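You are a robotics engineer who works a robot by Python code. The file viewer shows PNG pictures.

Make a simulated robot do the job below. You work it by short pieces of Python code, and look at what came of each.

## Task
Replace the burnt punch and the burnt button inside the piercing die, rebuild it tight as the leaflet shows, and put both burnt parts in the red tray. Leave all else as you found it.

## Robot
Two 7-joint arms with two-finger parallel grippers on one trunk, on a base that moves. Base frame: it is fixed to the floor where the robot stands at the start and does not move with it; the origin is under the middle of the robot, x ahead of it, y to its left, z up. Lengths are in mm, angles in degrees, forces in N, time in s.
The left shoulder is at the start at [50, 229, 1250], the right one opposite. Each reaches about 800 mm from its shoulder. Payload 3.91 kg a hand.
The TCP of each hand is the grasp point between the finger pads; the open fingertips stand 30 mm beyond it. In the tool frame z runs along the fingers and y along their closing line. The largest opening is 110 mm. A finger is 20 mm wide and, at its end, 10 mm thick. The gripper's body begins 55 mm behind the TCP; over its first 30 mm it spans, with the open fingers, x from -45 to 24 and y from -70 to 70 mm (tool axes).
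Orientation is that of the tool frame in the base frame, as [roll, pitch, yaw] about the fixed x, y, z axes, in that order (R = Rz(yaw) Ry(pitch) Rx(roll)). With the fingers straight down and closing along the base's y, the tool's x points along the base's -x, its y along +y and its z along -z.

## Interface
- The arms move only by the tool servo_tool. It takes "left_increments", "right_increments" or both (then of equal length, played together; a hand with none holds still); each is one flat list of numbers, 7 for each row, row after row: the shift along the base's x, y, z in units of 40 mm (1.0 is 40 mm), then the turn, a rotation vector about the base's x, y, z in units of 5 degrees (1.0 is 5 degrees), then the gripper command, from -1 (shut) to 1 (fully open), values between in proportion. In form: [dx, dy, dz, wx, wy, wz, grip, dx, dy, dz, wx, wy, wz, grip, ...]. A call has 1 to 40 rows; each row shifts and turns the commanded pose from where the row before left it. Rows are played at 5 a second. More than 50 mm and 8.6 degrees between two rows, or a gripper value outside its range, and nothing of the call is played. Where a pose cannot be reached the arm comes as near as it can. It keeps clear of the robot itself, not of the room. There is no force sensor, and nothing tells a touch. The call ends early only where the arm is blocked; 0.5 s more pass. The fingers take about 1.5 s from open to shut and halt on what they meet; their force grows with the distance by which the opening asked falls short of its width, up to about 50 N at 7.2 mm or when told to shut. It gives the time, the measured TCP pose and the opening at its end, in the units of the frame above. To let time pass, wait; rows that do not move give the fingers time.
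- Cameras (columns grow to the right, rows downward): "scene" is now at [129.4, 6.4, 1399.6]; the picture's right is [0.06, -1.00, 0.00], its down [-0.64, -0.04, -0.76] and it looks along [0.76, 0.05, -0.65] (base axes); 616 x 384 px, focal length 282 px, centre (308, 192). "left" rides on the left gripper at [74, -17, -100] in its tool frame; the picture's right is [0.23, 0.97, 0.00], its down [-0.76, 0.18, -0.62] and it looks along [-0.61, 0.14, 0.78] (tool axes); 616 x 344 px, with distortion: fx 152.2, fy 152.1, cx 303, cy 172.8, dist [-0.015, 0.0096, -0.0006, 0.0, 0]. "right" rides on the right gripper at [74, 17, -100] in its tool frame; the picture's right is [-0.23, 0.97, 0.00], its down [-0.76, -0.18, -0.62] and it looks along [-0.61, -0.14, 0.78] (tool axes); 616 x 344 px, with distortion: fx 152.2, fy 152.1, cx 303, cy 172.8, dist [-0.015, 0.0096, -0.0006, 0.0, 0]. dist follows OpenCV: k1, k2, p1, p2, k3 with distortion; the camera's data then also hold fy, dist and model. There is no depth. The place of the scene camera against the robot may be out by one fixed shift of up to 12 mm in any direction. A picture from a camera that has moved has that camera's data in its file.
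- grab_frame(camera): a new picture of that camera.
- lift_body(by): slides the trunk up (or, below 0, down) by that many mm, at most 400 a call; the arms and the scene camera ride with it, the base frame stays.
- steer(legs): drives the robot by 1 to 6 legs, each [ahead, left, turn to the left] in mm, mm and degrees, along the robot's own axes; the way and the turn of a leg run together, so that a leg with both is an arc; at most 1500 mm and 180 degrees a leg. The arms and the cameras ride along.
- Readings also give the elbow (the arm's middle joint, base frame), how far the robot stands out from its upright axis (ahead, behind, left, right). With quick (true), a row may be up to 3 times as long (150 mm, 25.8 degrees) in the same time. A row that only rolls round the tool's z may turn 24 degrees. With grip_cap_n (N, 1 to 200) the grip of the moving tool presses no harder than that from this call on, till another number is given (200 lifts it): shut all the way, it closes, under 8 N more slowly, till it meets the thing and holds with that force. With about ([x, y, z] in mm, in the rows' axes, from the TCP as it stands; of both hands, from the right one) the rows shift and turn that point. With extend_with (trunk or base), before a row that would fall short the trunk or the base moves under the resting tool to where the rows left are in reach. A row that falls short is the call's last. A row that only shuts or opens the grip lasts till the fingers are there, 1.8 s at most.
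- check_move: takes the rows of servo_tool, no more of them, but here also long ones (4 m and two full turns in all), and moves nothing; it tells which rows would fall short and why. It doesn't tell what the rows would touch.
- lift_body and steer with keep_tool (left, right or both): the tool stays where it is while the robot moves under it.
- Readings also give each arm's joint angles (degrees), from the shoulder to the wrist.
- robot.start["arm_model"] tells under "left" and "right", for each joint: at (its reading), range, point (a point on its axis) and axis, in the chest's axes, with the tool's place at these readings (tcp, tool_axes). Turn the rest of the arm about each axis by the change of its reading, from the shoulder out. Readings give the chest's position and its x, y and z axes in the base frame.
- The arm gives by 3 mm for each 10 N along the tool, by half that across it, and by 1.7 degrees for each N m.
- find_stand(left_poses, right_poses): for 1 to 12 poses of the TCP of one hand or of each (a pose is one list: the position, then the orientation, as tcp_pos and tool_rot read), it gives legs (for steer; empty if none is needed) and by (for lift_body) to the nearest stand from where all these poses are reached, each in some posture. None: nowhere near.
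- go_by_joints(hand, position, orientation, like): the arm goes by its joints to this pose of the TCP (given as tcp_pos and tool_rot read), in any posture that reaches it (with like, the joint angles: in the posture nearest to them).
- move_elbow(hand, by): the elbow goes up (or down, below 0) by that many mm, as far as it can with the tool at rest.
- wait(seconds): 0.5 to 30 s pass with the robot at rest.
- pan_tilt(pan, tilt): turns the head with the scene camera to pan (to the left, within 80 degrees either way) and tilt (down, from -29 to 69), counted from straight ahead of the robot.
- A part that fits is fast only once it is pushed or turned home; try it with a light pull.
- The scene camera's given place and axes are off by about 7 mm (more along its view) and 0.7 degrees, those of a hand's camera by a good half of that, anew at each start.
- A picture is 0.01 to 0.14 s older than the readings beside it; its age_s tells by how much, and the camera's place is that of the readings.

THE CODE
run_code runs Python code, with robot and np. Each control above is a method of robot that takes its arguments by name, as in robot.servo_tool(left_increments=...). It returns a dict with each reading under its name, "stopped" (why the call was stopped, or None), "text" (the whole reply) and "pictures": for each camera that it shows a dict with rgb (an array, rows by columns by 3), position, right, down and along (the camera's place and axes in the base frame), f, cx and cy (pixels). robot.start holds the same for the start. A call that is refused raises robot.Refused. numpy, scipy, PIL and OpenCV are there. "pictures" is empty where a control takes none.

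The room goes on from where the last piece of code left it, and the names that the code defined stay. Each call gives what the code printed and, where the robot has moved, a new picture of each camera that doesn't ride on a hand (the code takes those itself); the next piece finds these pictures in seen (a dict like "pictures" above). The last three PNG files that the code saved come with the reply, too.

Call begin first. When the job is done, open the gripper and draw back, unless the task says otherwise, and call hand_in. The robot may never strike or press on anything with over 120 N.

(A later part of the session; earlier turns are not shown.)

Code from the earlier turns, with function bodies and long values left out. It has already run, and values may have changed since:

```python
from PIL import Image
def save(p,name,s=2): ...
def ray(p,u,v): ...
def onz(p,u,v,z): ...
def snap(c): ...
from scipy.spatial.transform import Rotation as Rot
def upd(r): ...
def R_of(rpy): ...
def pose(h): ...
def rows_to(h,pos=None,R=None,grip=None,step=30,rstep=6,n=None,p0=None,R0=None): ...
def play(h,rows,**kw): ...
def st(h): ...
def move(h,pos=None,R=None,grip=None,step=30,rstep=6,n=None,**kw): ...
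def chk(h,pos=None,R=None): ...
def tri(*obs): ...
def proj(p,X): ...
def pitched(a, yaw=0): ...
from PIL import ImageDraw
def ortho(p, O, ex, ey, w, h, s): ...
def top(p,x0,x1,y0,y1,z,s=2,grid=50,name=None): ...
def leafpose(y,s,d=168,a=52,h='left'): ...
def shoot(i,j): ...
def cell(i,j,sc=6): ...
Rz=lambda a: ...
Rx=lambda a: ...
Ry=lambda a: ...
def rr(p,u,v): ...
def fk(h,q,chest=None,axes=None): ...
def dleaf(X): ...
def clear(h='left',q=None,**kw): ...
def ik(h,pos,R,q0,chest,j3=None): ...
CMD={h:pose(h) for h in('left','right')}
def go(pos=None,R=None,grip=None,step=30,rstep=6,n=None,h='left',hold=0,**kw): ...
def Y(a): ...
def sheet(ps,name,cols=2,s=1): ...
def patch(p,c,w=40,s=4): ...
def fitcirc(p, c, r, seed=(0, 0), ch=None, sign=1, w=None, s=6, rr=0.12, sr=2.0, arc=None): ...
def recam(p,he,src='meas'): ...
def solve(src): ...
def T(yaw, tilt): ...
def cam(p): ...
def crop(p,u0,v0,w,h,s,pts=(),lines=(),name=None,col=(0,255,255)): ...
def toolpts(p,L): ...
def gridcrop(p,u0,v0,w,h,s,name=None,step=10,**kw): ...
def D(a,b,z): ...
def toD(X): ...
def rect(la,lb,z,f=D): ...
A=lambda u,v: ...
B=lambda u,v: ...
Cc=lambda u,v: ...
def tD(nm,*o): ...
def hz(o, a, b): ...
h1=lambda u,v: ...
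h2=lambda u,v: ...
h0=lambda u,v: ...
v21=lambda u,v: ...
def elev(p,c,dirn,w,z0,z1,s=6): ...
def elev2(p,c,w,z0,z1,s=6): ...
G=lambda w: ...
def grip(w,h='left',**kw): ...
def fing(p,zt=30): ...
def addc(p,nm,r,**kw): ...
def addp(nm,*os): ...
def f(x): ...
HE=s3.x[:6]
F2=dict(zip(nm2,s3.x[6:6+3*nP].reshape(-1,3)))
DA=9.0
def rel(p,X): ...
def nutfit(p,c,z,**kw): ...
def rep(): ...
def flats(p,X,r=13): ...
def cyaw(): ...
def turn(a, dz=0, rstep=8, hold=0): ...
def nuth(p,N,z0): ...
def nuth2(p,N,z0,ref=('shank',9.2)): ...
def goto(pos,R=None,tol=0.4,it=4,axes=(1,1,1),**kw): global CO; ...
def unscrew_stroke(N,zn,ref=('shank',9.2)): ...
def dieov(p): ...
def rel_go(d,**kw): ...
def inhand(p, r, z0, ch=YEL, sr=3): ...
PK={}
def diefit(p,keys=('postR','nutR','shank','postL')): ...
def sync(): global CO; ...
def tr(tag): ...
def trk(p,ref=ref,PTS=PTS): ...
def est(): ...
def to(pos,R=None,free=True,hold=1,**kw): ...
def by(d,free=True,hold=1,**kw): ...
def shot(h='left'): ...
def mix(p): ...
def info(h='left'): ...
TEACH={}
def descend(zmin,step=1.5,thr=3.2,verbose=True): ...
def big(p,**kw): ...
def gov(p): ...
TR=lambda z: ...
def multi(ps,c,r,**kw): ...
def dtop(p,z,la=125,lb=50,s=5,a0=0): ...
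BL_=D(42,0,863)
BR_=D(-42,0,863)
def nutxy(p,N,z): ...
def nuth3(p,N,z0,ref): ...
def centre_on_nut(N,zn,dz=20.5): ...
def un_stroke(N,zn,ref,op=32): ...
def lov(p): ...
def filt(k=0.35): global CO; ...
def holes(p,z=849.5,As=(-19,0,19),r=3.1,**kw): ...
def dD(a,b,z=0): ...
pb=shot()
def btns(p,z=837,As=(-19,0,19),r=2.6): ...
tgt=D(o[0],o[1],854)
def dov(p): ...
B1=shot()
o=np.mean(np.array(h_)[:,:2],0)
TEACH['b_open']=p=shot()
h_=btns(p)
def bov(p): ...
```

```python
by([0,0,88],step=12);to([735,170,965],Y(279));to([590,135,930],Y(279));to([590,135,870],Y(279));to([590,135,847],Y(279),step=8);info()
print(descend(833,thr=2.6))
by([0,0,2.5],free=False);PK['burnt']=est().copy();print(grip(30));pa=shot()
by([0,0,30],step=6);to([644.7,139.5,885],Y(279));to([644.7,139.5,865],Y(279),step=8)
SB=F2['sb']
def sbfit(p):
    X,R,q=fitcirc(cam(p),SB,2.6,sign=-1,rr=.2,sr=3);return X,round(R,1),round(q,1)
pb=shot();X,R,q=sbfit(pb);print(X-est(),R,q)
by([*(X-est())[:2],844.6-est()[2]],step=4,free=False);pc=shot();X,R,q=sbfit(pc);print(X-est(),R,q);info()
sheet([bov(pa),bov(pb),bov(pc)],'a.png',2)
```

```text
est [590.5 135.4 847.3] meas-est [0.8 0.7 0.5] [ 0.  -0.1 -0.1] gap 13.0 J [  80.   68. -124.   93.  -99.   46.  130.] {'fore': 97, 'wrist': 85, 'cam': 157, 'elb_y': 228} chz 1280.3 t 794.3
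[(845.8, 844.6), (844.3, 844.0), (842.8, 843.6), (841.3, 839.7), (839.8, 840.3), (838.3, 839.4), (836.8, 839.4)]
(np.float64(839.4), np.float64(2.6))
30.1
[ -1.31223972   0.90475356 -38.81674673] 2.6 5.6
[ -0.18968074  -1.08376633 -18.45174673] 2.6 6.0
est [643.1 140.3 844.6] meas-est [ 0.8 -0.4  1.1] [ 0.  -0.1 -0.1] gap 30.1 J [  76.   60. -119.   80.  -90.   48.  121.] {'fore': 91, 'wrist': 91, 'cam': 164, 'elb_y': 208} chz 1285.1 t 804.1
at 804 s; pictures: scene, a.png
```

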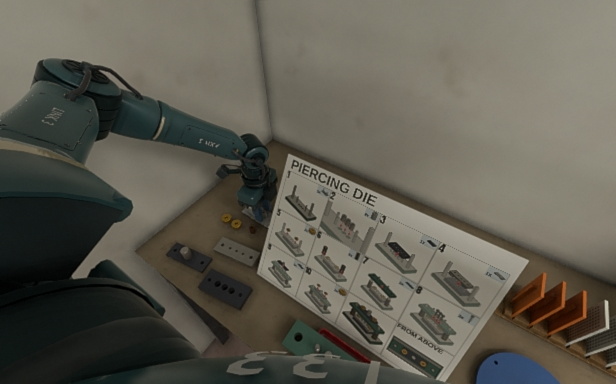

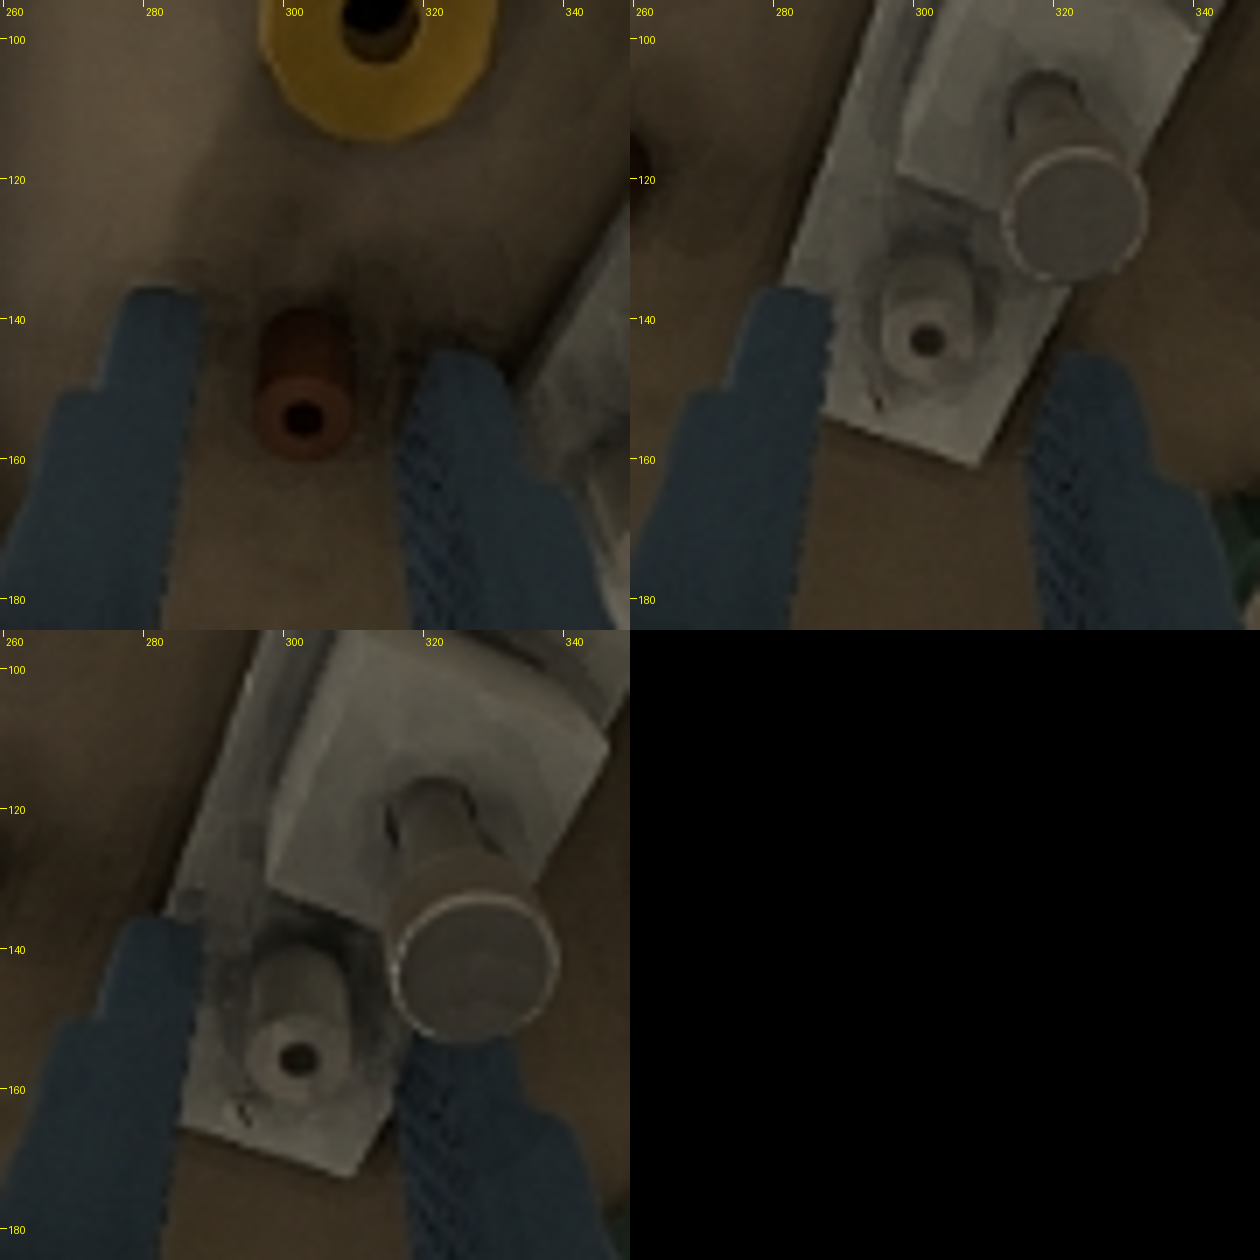

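```python
by([-0.1,-0.9,0],free=False);pc=shot();X,R,q=sbfit(pc);print(X-est(),R,q)
print(grip(0));pd=shot()
by([0,0,12],step=2,free=False);by([0,0,60],step=10);pe=shot()
def inh(p,z0=18.5,r=2.6,sign=-1,ch=None,sr=2):
    a,Ra=mix(p);c=a+Ra.apply([0,0,z0]);X,R,q=fitcirc(cam(p),c,r,sign=sign,ch=ch,rr=.2,sr=sr);return rel(p,X).round(2),round(R,2),round(q,1)
print('burnt',inh(TEACH['b0']),inh(TEACH['b24']),'new',inh(pd),inh(pe))
to([735,150,968],Y(279));to(D(-19,0,968),Y(279));info()
to(D(-19,0,920),Y(279),step=10);to(D(-19,0,880),Y(279),step=8);info();pf=shot()
print(btns(pf,As=(0,19)),toD(est()),inh(pf));print('taught',btns(TEACH['b24'],As=(0,19)),toD(TEACH['b24']['est'][0]))
sheet([bov(TEACH['b24']),bov(pf)],'a.png',2)
```

```text
[  0.20255345  -1.02056726 -18.45174673] 2.6 5.7
12.9
burnt (array([ 0.08, -0.04, 18.5 ]), np.float64(2.79), np.float64(3.4)) (array([ 0.06, -0.08, 18.5 ]), np.float64(2.78), np.float64(3.6)) new (array([-0.44, -0.1 , 18.5 ]), np.float64(2.49), np.float64(4.3)) (array([-0.43, -0.13, 18.5 ]), np.float64(2.56), np.float64(4.7))
est [7.804e+02 5.000e-01 9.677e+02] meas-est [ 0.5  1.  -0.6] [ 0.  -0.1  0.1] gap 12.9 J [  88.   36. -112.   66.  -82.   68.  128.] {'fore': 141, 'wrist': 125, 'cam': 99, 'elb_y': 116} chz 1285.1 t 812.0
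est [ 7.798e+02 -3.000e-01  8.798e+02] meas-est [-0.5 -0.4 -0.4] [ 0.  -0.1  0.1] gap 12.9 J [  77.   30. -112.   54.  -82.   60.  123.] {'fore': 73, 'wrist': 123, 'cam': 123, 'elb_y': 90} chz 1285.1 t 815.1
[[-0.0, -0.2, 4.7], [-0.2, -0.2, 6.2]] [-1.920e+01 -3.000e-01  8.798e+02] (array([-0.45, -0.19, 18.5 ]), np.float64(2.6), np.float64(5.9))
taught [[0.5, 0.1, 4.5], [0.5, 0.1, 6.3]] [-1.900e+01 -7.000e-01  8.795e+02]
at 815 s; pictures: scene, a.png
```

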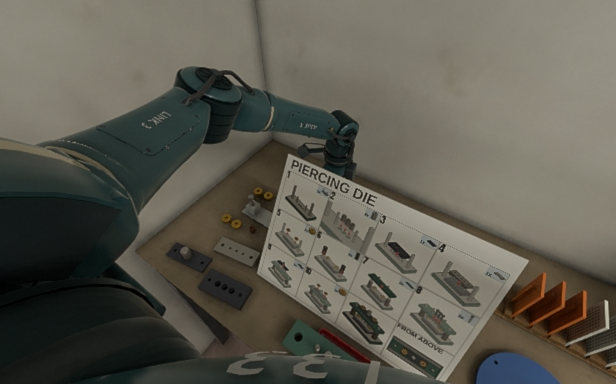

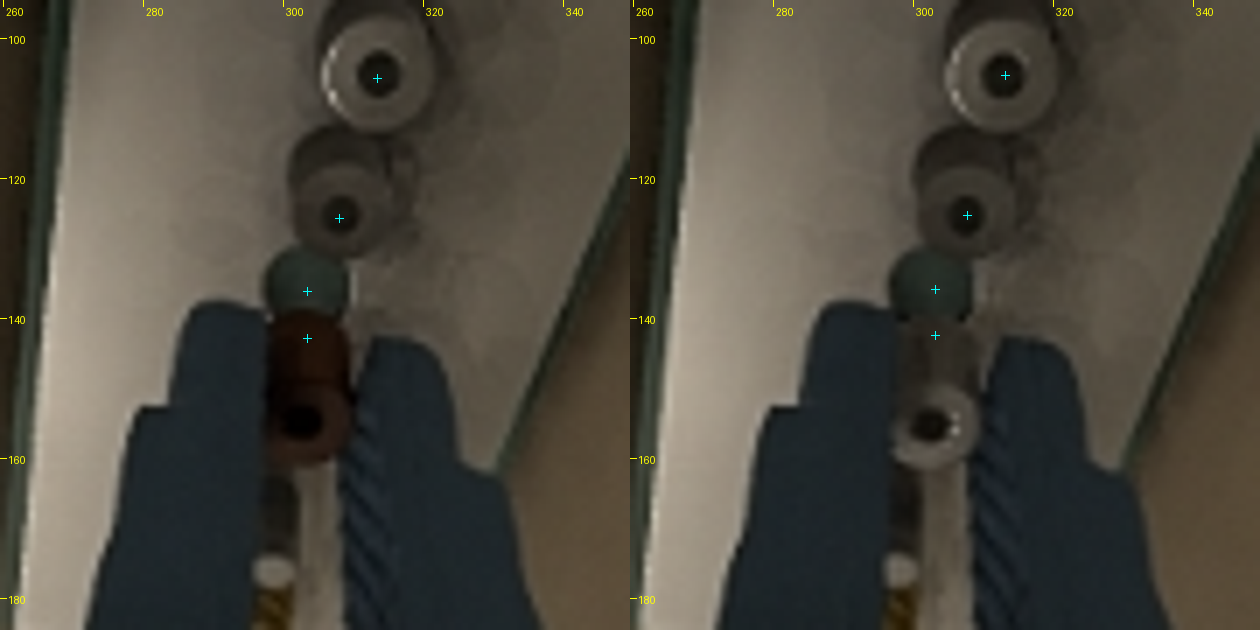

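```python
def where(p,fn):
    h_=np.array(fn(p));o=h_[:,:2].mean(0);return toD(p['est'][0])[:2]-o,h_
fb=lambda p:btns(p,As=(0,19))
by(dD(0.3,0.25,863-est()[2]),step=3,free=False)
for i in range(3):
    p=shot();w,h_=where(p,fb);e=np.array([-19+0.25,0.1])-w;print(w,e.round(1),h_[:,2])
    if np.abs(e).max()<0.3:break
    by(dD(*e),free=False)
pa=p
print(descend(851,step=1.2,thr=2.8))
pb=shot();print(btns(pb),inh(pb))
sheet([bov(pa),bov(pb)],'a.png',2)
```

```text
[-18.6  -0.1] [-0.2  0.2] [4.7 5.9]
[(861.8, 861.4), (860.6, 861.3), (859.4, 859.7), (858.2, 859.3), (857.0, 859.2), (855.8, 858.9)]
(np.float64(858.9), np.float64(3.1))
[[-0.4, -0.1, 5.8], [1.2, -0.9, 4.8], [0.7, -0.8, 5.7]] (array([-0.38, -0.13, 18.5 ]), np.float64(2.62), np.float64(5.8))
at 820 s; pictures: scene, a.png
```

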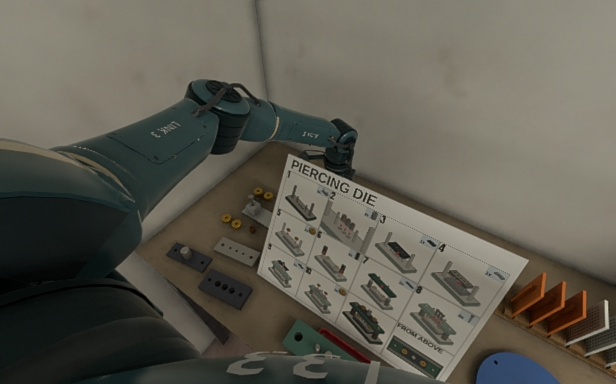

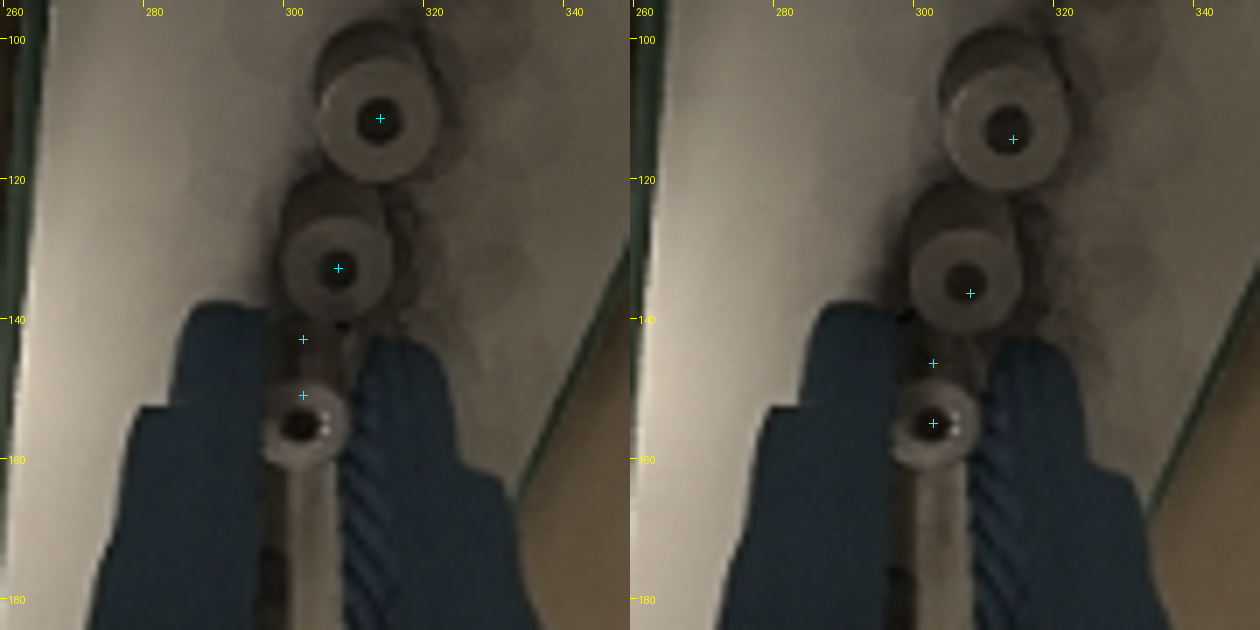

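```python
def atz(p,z):
    q=dict(p);a,R=p['est'];q['est']=(np.array([a[0],a[1],z]),R);return q
print(where(atz(pb,859.2),fb))
by([0,0,5],free=False,step=2)
for i in range(3):
    p=shot();w,h_=where(p,fb);e=np.array([-19+0.3,0.0])-w;print(w,e.round(1),h_[:,2],est()[2].round(1),p['meas'][0][2])
    if np.abs(e).max()<0.25:break
    by(dD(*e),free=False)
print(descend(851,step=1.2,thr=2.4))
pb=shot();print(where(atz(pb,pb['meas'][0][2]),fb),inh(pb))
```

```text
(array([-18.6,   0.3]), array([[-0.3, -0.4,  4.7],
       [-0.3, -0.4,  5.7]]))
[-18.95   0.5 ] [ 0.2 -0.5] [4.7 5.9] 860.8 860.2
[-18.65   0.55] [-0.  -0.5] [4.5 5.7] 860.8 860.3
[-17.9   -0.85] [-0.8  0.8] [4.5 5.4] 860.8 861.6
[(859.6, 859.9), (858.4, 859.3), (857.2, 859.3), (856.0, 859.0)]
(np.float64(859.0), np.float64(3.0))
(array([-19.5 ,   0.25]), array([[ 0. , -0.5,  4.8],
       [ 0. , -0.6,  6. ]])) (array([-0.41, -0.15, 18.5 ]), np.float64(2.65), np.float64(5.6))
at 824 s; pictures: scene
```

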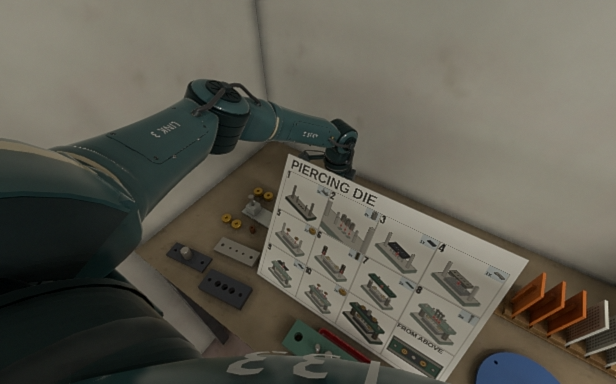

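```python
def wiggle(radii=(0.7,1.2,1.7),drop=1.3,n=8,verbose=True):
    c=CMD['left'][0].copy();z0=pose('left')[0][2];tr=[]
    for r in radii:
        for k in range(n):
            th=2*np.pi*k/n
            go(c+dD(r*np.cos(th),r*np.sin(th)),hold=0)
            z=pose('left')[0][2];tr.append(round(float(z-z0),1))
            if z<z0-drop:
                if verbose:print('dropped',r,k,tr)
                return True
    go(c);
    if verbose:print('no drop',tr)
    return False
by(dD(0.8,-0.25,0.3),free=False);print(pose('left')[0][2])
ok=wiggle(radii=(0.7,1.2),drop=1.6);info()
pb=shot();print(where(atz(pb,pb['meas'][0][2]),fb),inh(pb))
sheet([bov(atz(pb,pb['meas'][0][2]))],'a.png',1)
```

```text
858.1
no drop [0.0, 0.0, 0.0, 0.0, 0.0, 0.0, 0.0, 0.0, 0.0, 0.0, 0.0, 0.0, 0.0, 0.0, 0.0, 0.7]
est [7.795e+02 2.000e-01 8.563e+02] meas-est [ 1.2 -0.5  2.5] [-0.1 -0.2 -0.2] gap 12.1 J [  74.   28. -112.   50.  -82.   59.  121.] {'fore': 57, 'wrist': 123, 'cam': 134, 'elb_y': 79} chz 1285.7 t 831.1
(array([-18.45,  -0.05]), array([[-0.2, -0.4,  4.5],
       [-0.3, -0.5,  5.7]])) (array([-0.21, -0.19, 18.5 ]), np.float64(2.7), np.float64(5.2))
at 831 s; pictures: scene, a.png
```

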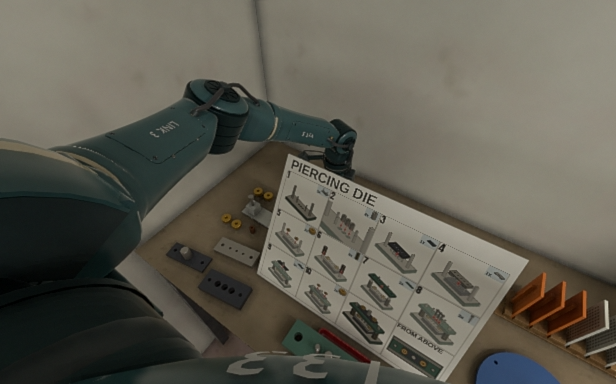

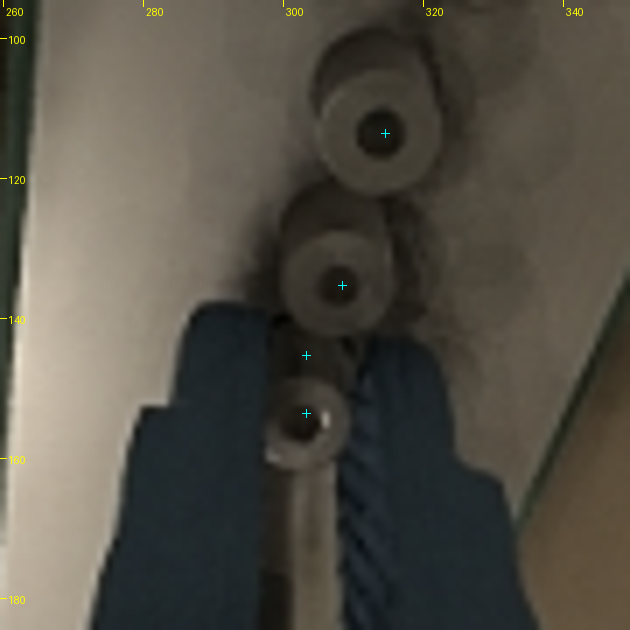

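```python
by([0,0,6],free=False,step=2);by([0,0,25],free=False,step=5);pg=shot()
def dpatch(p,a,z,w=30,s=20,circles=()):
    t=np.radians(DA);ea=np.array([-np.sin(t),np.cos(t),0]);eb=np.array([np.cos(t),np.sin(t),0])
    im=ortho(cam(p),D(a+w/2,-w/2,z),eb,-ea,w,w,s)
    im=np.clip((im.astype(float)/255)**0.7*330,0,255).astype(np.uint8)
    im=Image.fromarray(im);d=ImageDraw.Draw(im)
    for (ca,cb,r) in circles:
        u,v=(cb+w/2)*s,(a+w/2-ca)*s;d.ellipse([u-r*s,v-r*s,u+r*s,v+r*s],outline=(0,255,255));d.point([(u,v)],fill=(0,255,255))
    return im
print(btns(pg,As=(0,19)),toD(est()),inh(pg))
ims=[dpatch(p,-19,821,circles=[(-19,0,7)]) for p in (pg,pf)]+[dpatch(pg,-19,est()[2]-38.5,circles=[(*toD(est())[:2],7)]),dpatch(pg,-19,est()[2]-18.5,circles=[(*toD(est())[:2],7)])]
sheet(ims,'a.png',2)
```

```text
[[-0.1, -0.6, 5.1], [-0.1, -0.8, 6.6]] [-1.870e+01 -5.000e-01  8.873e+02] (array([-0.24, -0.17, 18.5 ]), np.float64(2.68), np.float64(5.2))
at 833 s; pictures: scene, a.png
```

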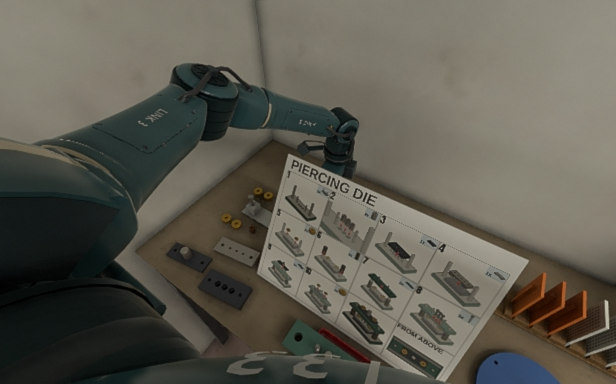

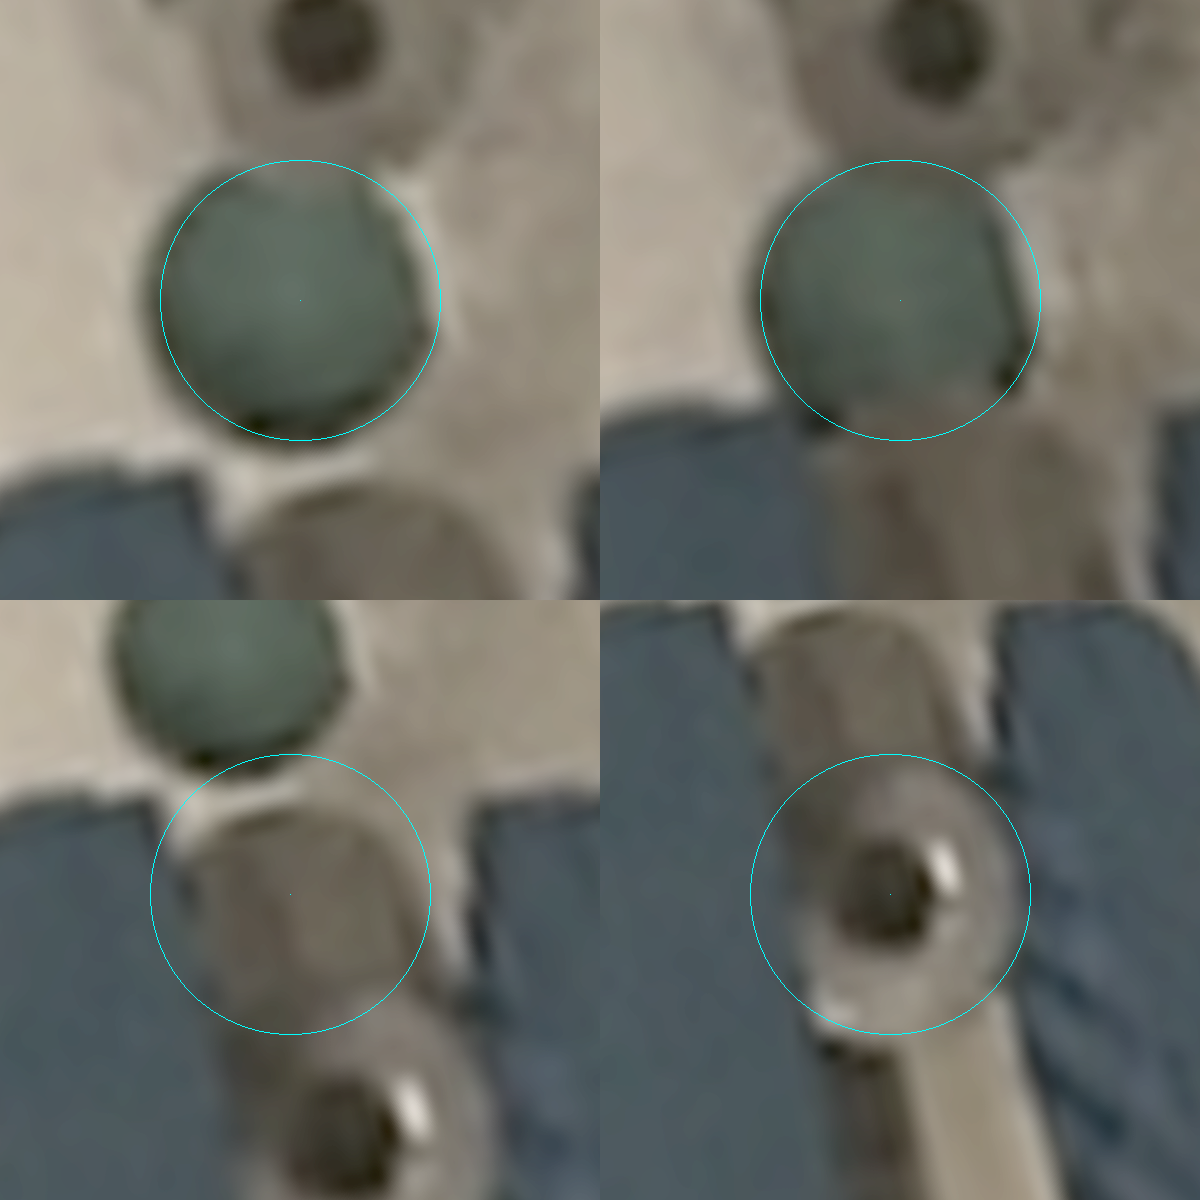

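```python
def tpatch(p,z,w=30,s=14,circles=(),x0=0,g=0.7):
    c=recam(p,HE,(np.zeros(3),Rot.identity()))
    im=ortho(c,[x0+w/2,-w/2,z],[0,1,0],[-1,0,0],w,w,s)
    im=np.clip((im.astype(float)/255)**g*330,0,255).astype(np.uint8)
    im=Image.fromarray(im);d=ImageDraw.Draw(im)
    for (ca,cb,r) in circles:
        u,v=(cb+w/2)*s,(x0+w/2-ca)*s;d.ellipse([u-r*s,v-r*s,u+r*s,v+r*s],outline=(0,255,255));d.point([(u,v)],fill=(0,255,255))
    return im
sheet([tpatch(p,38.5,circles=[(0,0,7)]) for p in (TEACH['b24'],pc,pe,pf,pa,pg)],'a.png',3)
```

```text
at 833 s; pictures: a.png
```

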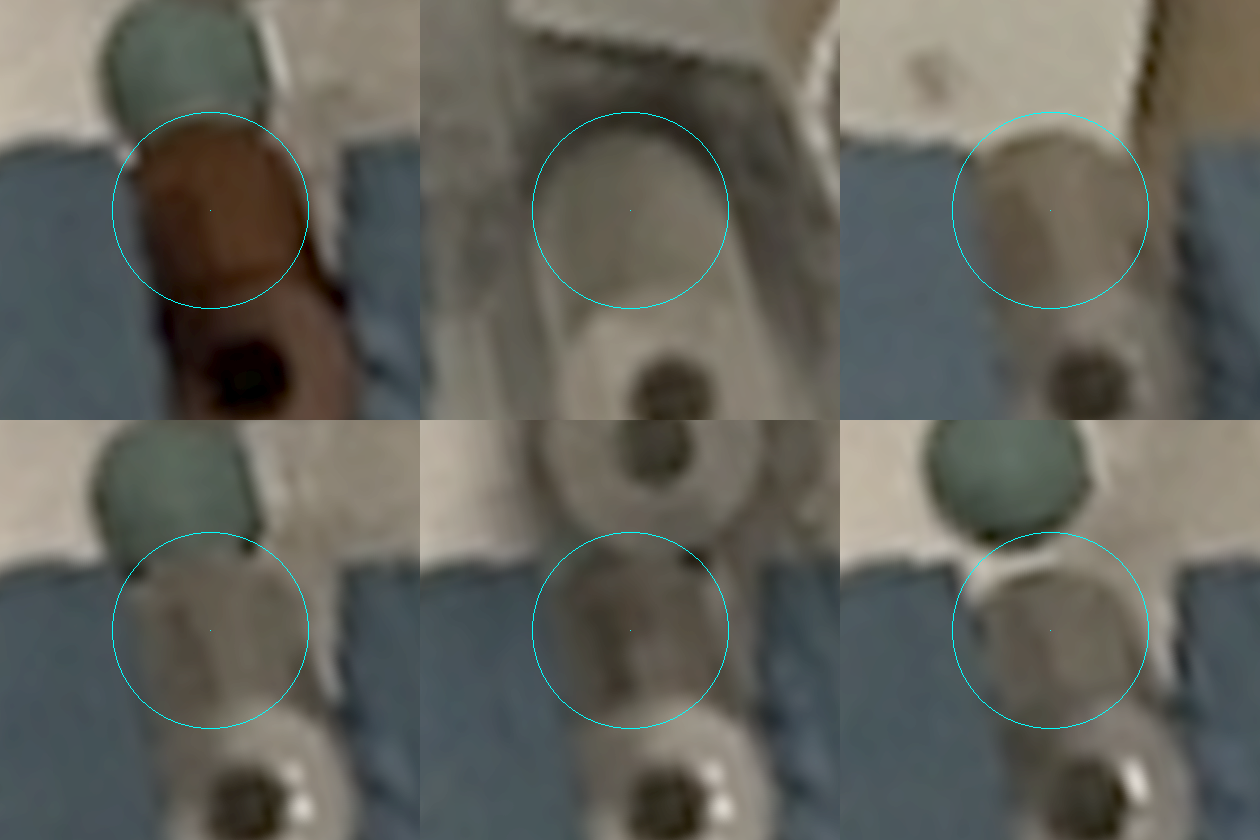

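```python
by(dD(0,22),free=False,step=8);to(D(-19,22,866),Y(279),step=6);info()
print(descend(853,step=1.2,thr=2.0))
by([0,0,1.5],free=False);print(grip(24,grip_cap_n=200));pa=shot()
X,R,q=fitcirc(cam(atz(pa,pa['meas'][0][2])),D(-19,22,841),2.6,sign=-1,rr=.2,sr=3);print(toD(X),R,q,toD(est()),btns(pa,As=(0,19)))
sheet([bov(pa)],'a.png',1);info()
```

```text
est [801.2   3.5 866. ] meas-est [-1.1  0.2 -0.1] [-0.1 -0.1 -0.1] gap 12.1 J [  73.   24. -109.   40.  -80.   61.  115.] {'fore': 69, 'wrist': 146, 'cam': 150, 'elb_y': 60} chz 1286.8 t 835.5
[(864.8, 863.7), (863.6, 864.5), (862.4, 863.5), (861.2, 860.5), (860.0, 859.8), (858.8, 859.2), (857.6, 859.2), (856.4, 859.2)]
(np.float64(859.2), np.float64(2.8))
24.3
[-19.1  20.9 841. ] 2.5752948879516273 7.444880935467825 [-18.8  21.4 857.9] [[1.1, -1.0, 8.8], [1.0, -0.9, 8.6]]
est [801.2   3.5 857.9] meas-est [ 1.7 -0.4 -0.2] [ 0.  -0.1 -0. ] gap 24.3 J [  72.   23. -109.   38.  -80.   61.  114.] {'fore': 61, 'wrist': 146, 'cam': 154, 'elb_y': 52} chz 1285.5 t 840.6
at 841 s; pictures: scene, a.png
```

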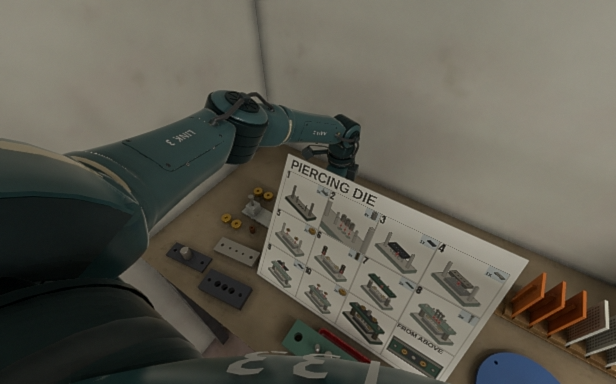

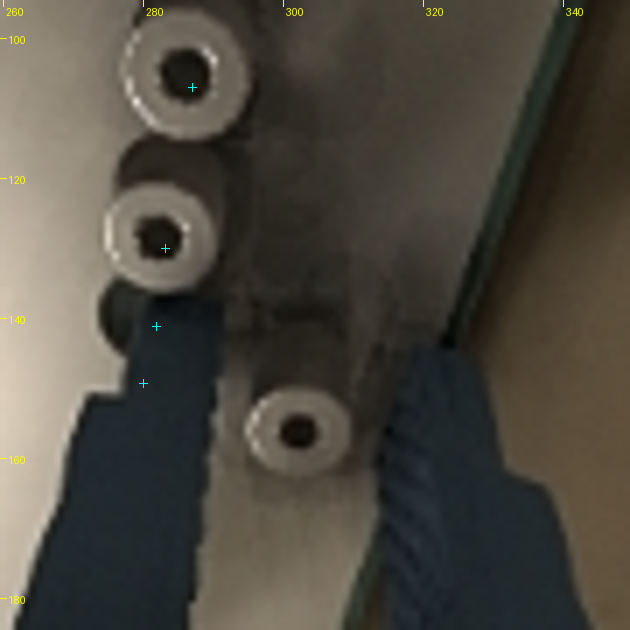

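```python
print(grip(0));pq=shot();zt=16.8;print(inh(pq,zt))
by([0,0,5],free=False,step=2);pq=shot();IH=inh(pq,zt);print(IH)
by(dD(-0.4,-21.4),free=False,step=4);
def berr(p,zb):
    # zb: height of the held button's top; returns its place relative to the neighbours
    q=atz(p,zb+zt);h_=np.array(btns(q,As=(0,19)));X,R,qq=fitcirc(cam(q),D(*toD(q['est'][0])[:2],zb),2.6,sign=-1,rr=.2)
    return toD(X)[:2]-h_[:,:2].mean(0)-[-19.2,0]
for i in range(3):
    p=shot();e=berr(p,est()[2]-zt);print(e.round(2),est()[2].round(1),p['meas'][0][2])
    if np.abs(e).max()<0.3:break
    by(dD(*(-0.7*e)),free=False)
by([0,0,856.8-est()[2]],free=False,step=1.2)
p=shot();print(berr(p,841).round(2),p['meas'][0][2],inh(p,zt))
sheet([bov(atz(p,857.8)),tpatch(p,zt+20,circles=[(0,0,7)],s=21)],'a.png',2)
```

```text
11.9
(array([-1.39, -0.3 , 16.8 ]), np.float64(2.56), np.float64(6.1))
(array([-1.4 , -0.27, 16.8 ]), np.float64(2.55), np.float64(5.9))
[-1.05  0.9 ] 862.9 862.6
[-1.15  0.  ] 862.9 863.5
[-0.  -0.4] 862.9 862.4
[-1.15 -0.05] 857.9 (array([-1.42, -0.29, 16.8 ]), np.float64(2.57), np.float64(6.1))
at 847 s; pictures: scene, a.png
```

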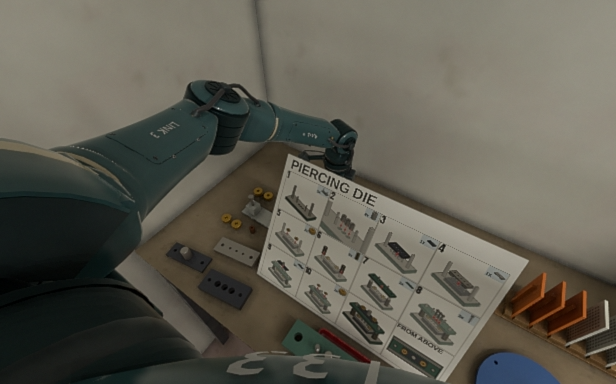

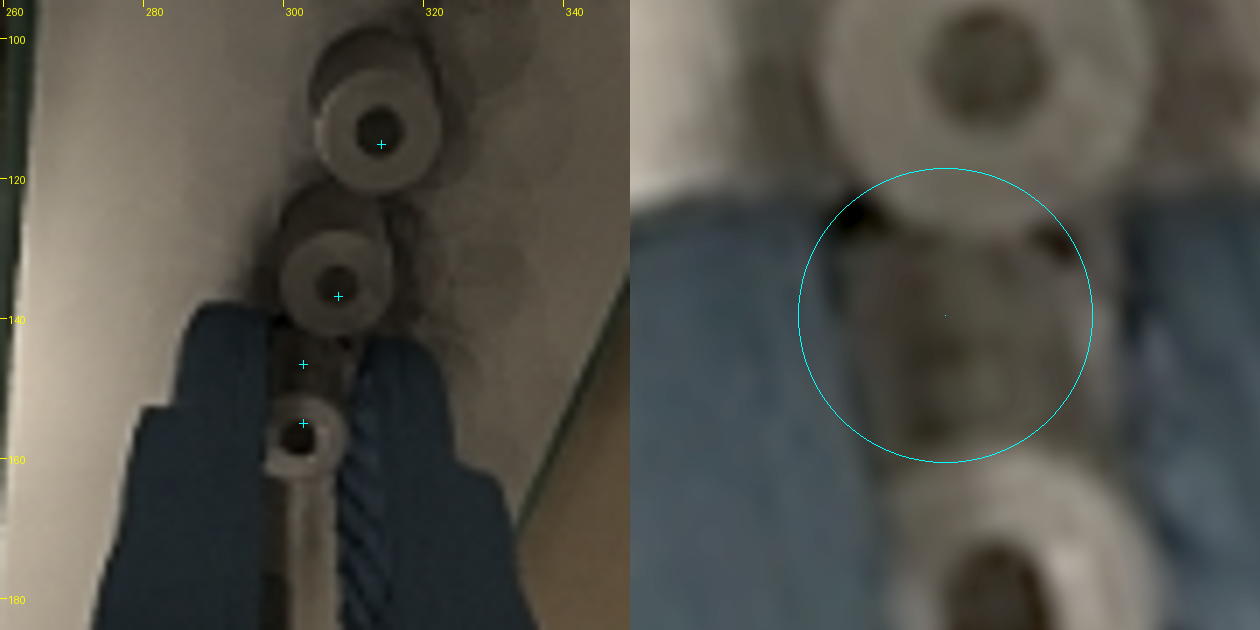

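```python
for i in range(10):
    p=shot();e=berr(p,841);print(e.round(2),toD(est()),p['meas'][0][2])
    if np.abs(e).max()<0.25:break
    by(dD(*np.clip(-0.6*e,-0.45,0.45)),free=False)
print(descend(850,step=1.0,thr=2.8))
p=shot();print(berr(p,837).round(2),berr(p,841).round(2),inh(p,zt))
sheet([bov(atz(p,p['meas'][0][2]))],'a.png',1)
```

```text
[-1.15  0.  ] [-1.770e+01 -3.000e-01  8.568e+02] 857.9
[-1.15 -0.1 ] [-1.720e+01 -3.000e-01  8.568e+02] 857.9
[0.8  0.35] [-1.680e+01 -3.000e-01  8.568e+02] 857.1
[ 0.25 -0.65] [-1.720e+01 -5.000e-01  8.568e+02] 857.5
[ 0.1 -0.5] [-1.740e+01 -1.000e-01  8.568e+02] 857.3
[0.05 0.5 ] [-1.740e+01  2.000e-01  8.568e+02] 857.7
[0.15 0.35] [-1.740e+01 -1.000e-01  8.568e+02] 857.7
[0.15 0.35] [-1.750e+01 -3.000e-01  8.568e+02] 857.8
[0.15 0.4 ] [-1.760e+01 -5.000e-01  8.568e+02] 857.8
[ 0.15 -0.6 ] [-1.770e+01 -7.000e-01  8.568e+02] 857.5
[(855.8, 855.4), (854.8, 855.4), (853.8, 855.3), (852.8, 855.3), (851.8, 855.3)]
(np.float64(855.3), np.float64(3.5))
[-0.4 -0.3] [ 1.1  -0.85] (array([-1.42, -0.3 , 16.8 ]), np.float64(2.59), np.float64(5.9))
at 854 s; pictures: scene, a.png
```

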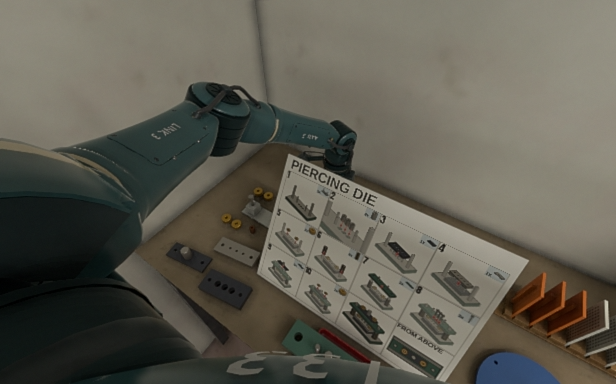

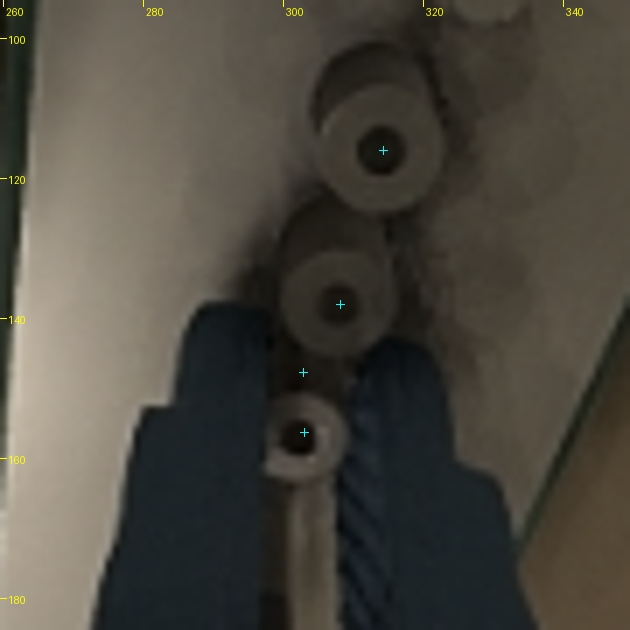

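```python
by([0,0,2],free=False);print(grip(24));Q=[shot()]
by([0,0,15],step=4);to(D(-10,0,900),Y(279));Q.append(shot())
turn(189);to(D(-5,0,900),Y(189));Q.append(shot());info()
turn(99);to(D(-10,0,900),Y(99));Q.append(shot());turn(279,rstep=14)
for a in (-19,0,19): print(multi(Q[1:],D(a,0,837),2.6,sign=-1,rr=.2))
sheet([gridcrop(cam(p),255,80,100,90,6,pts=[D(a,0,837) for a in(-19,0,19)],step=20) for p in Q],'a.png',2)
```

```text
24.1
est [778.   13.8 900.2] meas-est [0.1 0.  0.4] [-0.1 -0.   0.1] gap 24.1 J [  78.   34. -109.   57.  -84.   63.   33.] {'fore': 87, 'wrist': 123, 'cam': 202, 'elb_y': 105} chz 1285.5 t 861.0
(array([ 7.798e+02, -8.000e-01,  8.370e+02]), array([-1.97e+01, -4.00e-01,  8.37e+02]), [0.2, 0.3, 0.1], [(2.5, 7.9), (2.6, 8.4), (2.5, 6.2)])
(array([776.3,  18.7, 837.3]), array([ 1.000e-01, -8.000e-01,  8.373e+02]), [0.3, 0.3, 0.1], [(2.7, 8.1), (2.7, 7.8), (2.4, 6.7)])
(array([773.3,  37.3, 837.4]), array([ 1.900e+01, -8.000e-01,  8.374e+02]), [0.2, 0.2, 0.0], [(2.6, 6.7), (2.6, 7.4), (2.6, 5.7)])
at 867 s; pictures: scene, a.png
```

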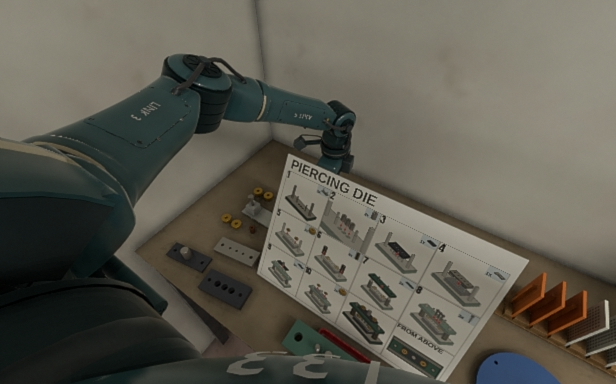

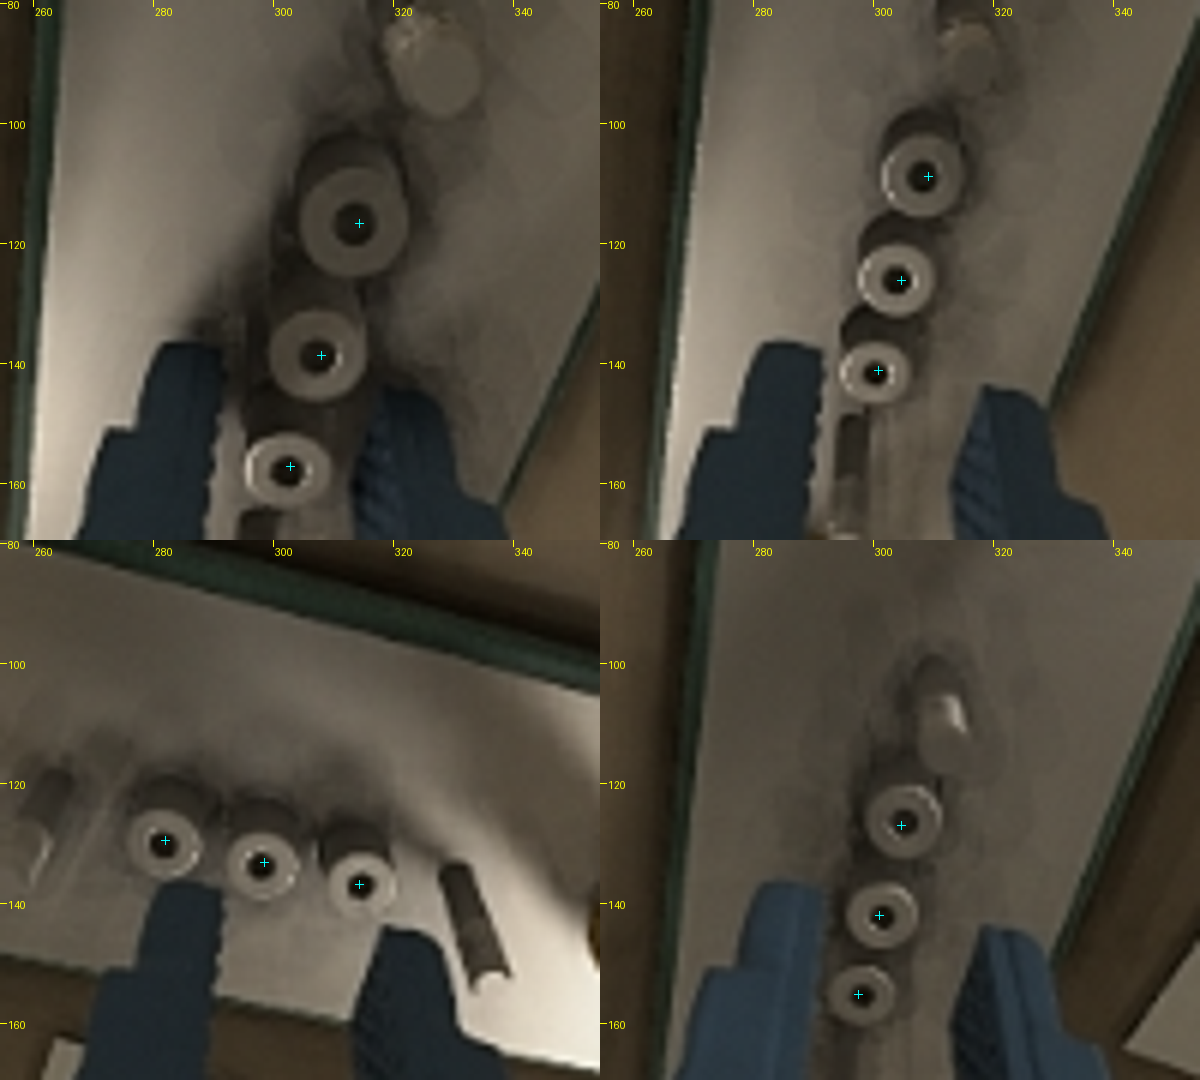

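```python
to([*est()[:2],968],Y(279),step=15);to([735,180,970],Y(279));to([560,180,950],Y(279));grip(62);to([436,80,900],Y(279));to([436,80,860],Y(279),step=10);info()
p=shot()
def platefit(p,c,yaw,As,r,z,sign=-1,sr=2.5,ch=None):
    # circles along a plate centred at c, long axis at yaw (deg from +y); returns centre, yaw
    ea=np.array([-np.sin(np.radians(yaw)),np.cos(np.radians(yaw)),0]);Xs=[];qs=[]
    rs=r if hasattr(r,'__len__') else [r]*len(As);zs=z if hasattr(z,'__len__') else [z]*len(As)
    for a,r_,z_ in zip(As,rs,zs):
        X,R,q=fitcirc(cam(p),np.array([c[0],c[1],z_])+a*ea,r_,sign=sign,rr=.12,sr=sr,ch=ch);Xs.append(X[:2]);qs.append((round(float(R),1),round(float(q),1)))
    Xs=np.array(Xs);A_=np.c_[np.ones(len(As)),As];sol=np.linalg.lstsq(A_,Xs,rcond=None)[0]
    return sol[0].round(2),round(float(np.degrees(np.arctan2(-sol[1,0],sol[1,1]))),2),round(float(np.linalg.norm(sol[1])),3),qs
print(platefit(p,[436,80],9,(-19,0,19),7.6,817.8))
q=TEACH['dP'];print(platefit(q,[436,80],9,(-19,0,19),7.6,817.8),q['est'][0],q['meas'][0])
sheet([dov(p),dov(q)],'a.png',2)
```

```text
est [435.9  80.1 859.8] meas-est [-0.3  0.3 -0.4] [0.1 0.  0.1] gap 62.1 J [  69.   84. -124.  125. -131.   49.  156.] {'fore': 187, 'wrist': 131, 'cam': 191, 'elb_y': 256} chz 1282.4 t 876.0
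(array([435.16,  80.  ]), 8.78, 0.995, [(7.3, 5.7), (7.3, 5.6), (7.4, 5.1)])
(array([435.46,  81.12]), 8.84, 0.984, [(7.2, 6.1), (7.3, 6.0), (7.3, 5.5)]) [436.     79.825 833.51 ] [435.9  79.6 834.8]
at 876 s; pictures: scene, a.png
```

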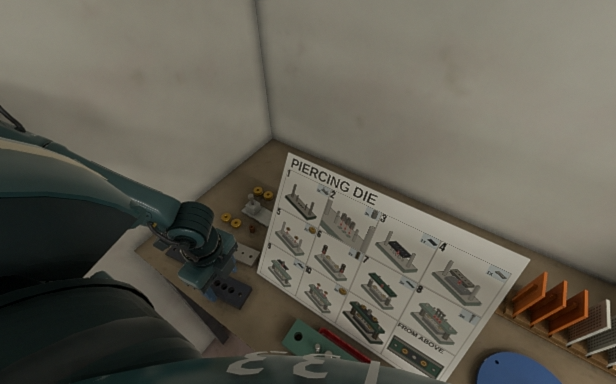

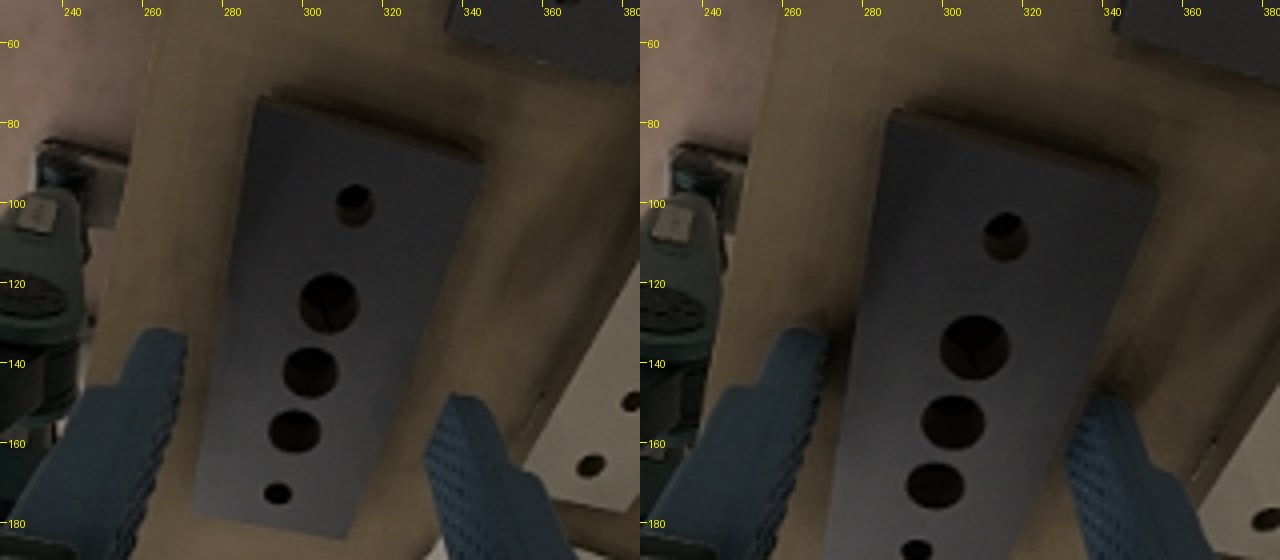

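```python
def inplate(p,As,r,z0,sign=-1,ch=None,sr=2.0):
    q=dict(p);q['est']=(np.array([0,0,100.+z0]),Y(270))   # tool x = +y, tool y = +x
    c,yaw,sc,qs=platefit(q,[0,0],0,As,r,100.,sign=sign,sr=sr,ch=ch)
    return dict(x=float(c[1]),y=float(c[0]),yaw=yaw,scale=sc,q=qs)
DH=((-42,-19,0,19,42),(4,7.4,7.4,7.4,4))
by([-0.6,0.1,834.8-est()[2]],step=5,free=False);p=shot();print(inplate(p,*DH,17))
print(grip(0));by([0,0,10],step=2,free=False);by([0,0,40],step=10);p=shot()
print('now   ',inplate(p,*DH,17));print('taught',inplate(TEACH['d50'],*DH,17))
to([450,120,930],Y(279));to([560,180,950],Y(279));to([735,190,970],Y(279));to(D(0,0,970),Y(279))
r=upd(robot.move_elbow(hand='left',by=40));filt();filt()
to(D(0,0,940),Y(279),step=10);to(D(0,0,904),Y(279),step=8);info()
pa=shot()
sheet([big(pa,pts=[D(85,0,913)],lines=[rect(105.5,41,821)]),big(TEACH['d50'],pts=[D(85,0,913)],lines=[rect(105.5,41,821)])],'a.png',2)
```

```text
{'x': 0.76, 'y': -0.53, 'yaw': -0.29, 'scale': 0.985, 'q': [(4.2, 6.3), (7.3, 6.2), (7.3, 6.0), (7.3, 5.5), (4.3, 4.8)]}
50.1
now    {'x': 0.04, 'y': -0.03, 'yaw': -0.47, 'scale': 0.983, 'q': [(4.2, 6.6), (7.0, 4.7), (6.8, 4.2), (6.8, 3.2), (3.7, 3.1)]}
taught {'x': 0.29, 'y': -0.04, 'yaw': -0.3, 'scale': 0.996, 'q': [(4.2, 5.8), (7.3, 4.9), (7.4, 4.5), (7.2, 3.8), (4.2, 2.3)]}
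est [777.1  18.8 904.1] meas-est [0.  0.3 0.1] [ 0.1  0.  -0.1] gap 50.1 J [  75.   36. -101.   59.  -90.   67.  123.] {'fore': 84, 'wrist': 121, 'cam': 114, 'elb_y': 113} chz 1285.5 t 892.5
at 893 s; pictures: scene, a.png
```

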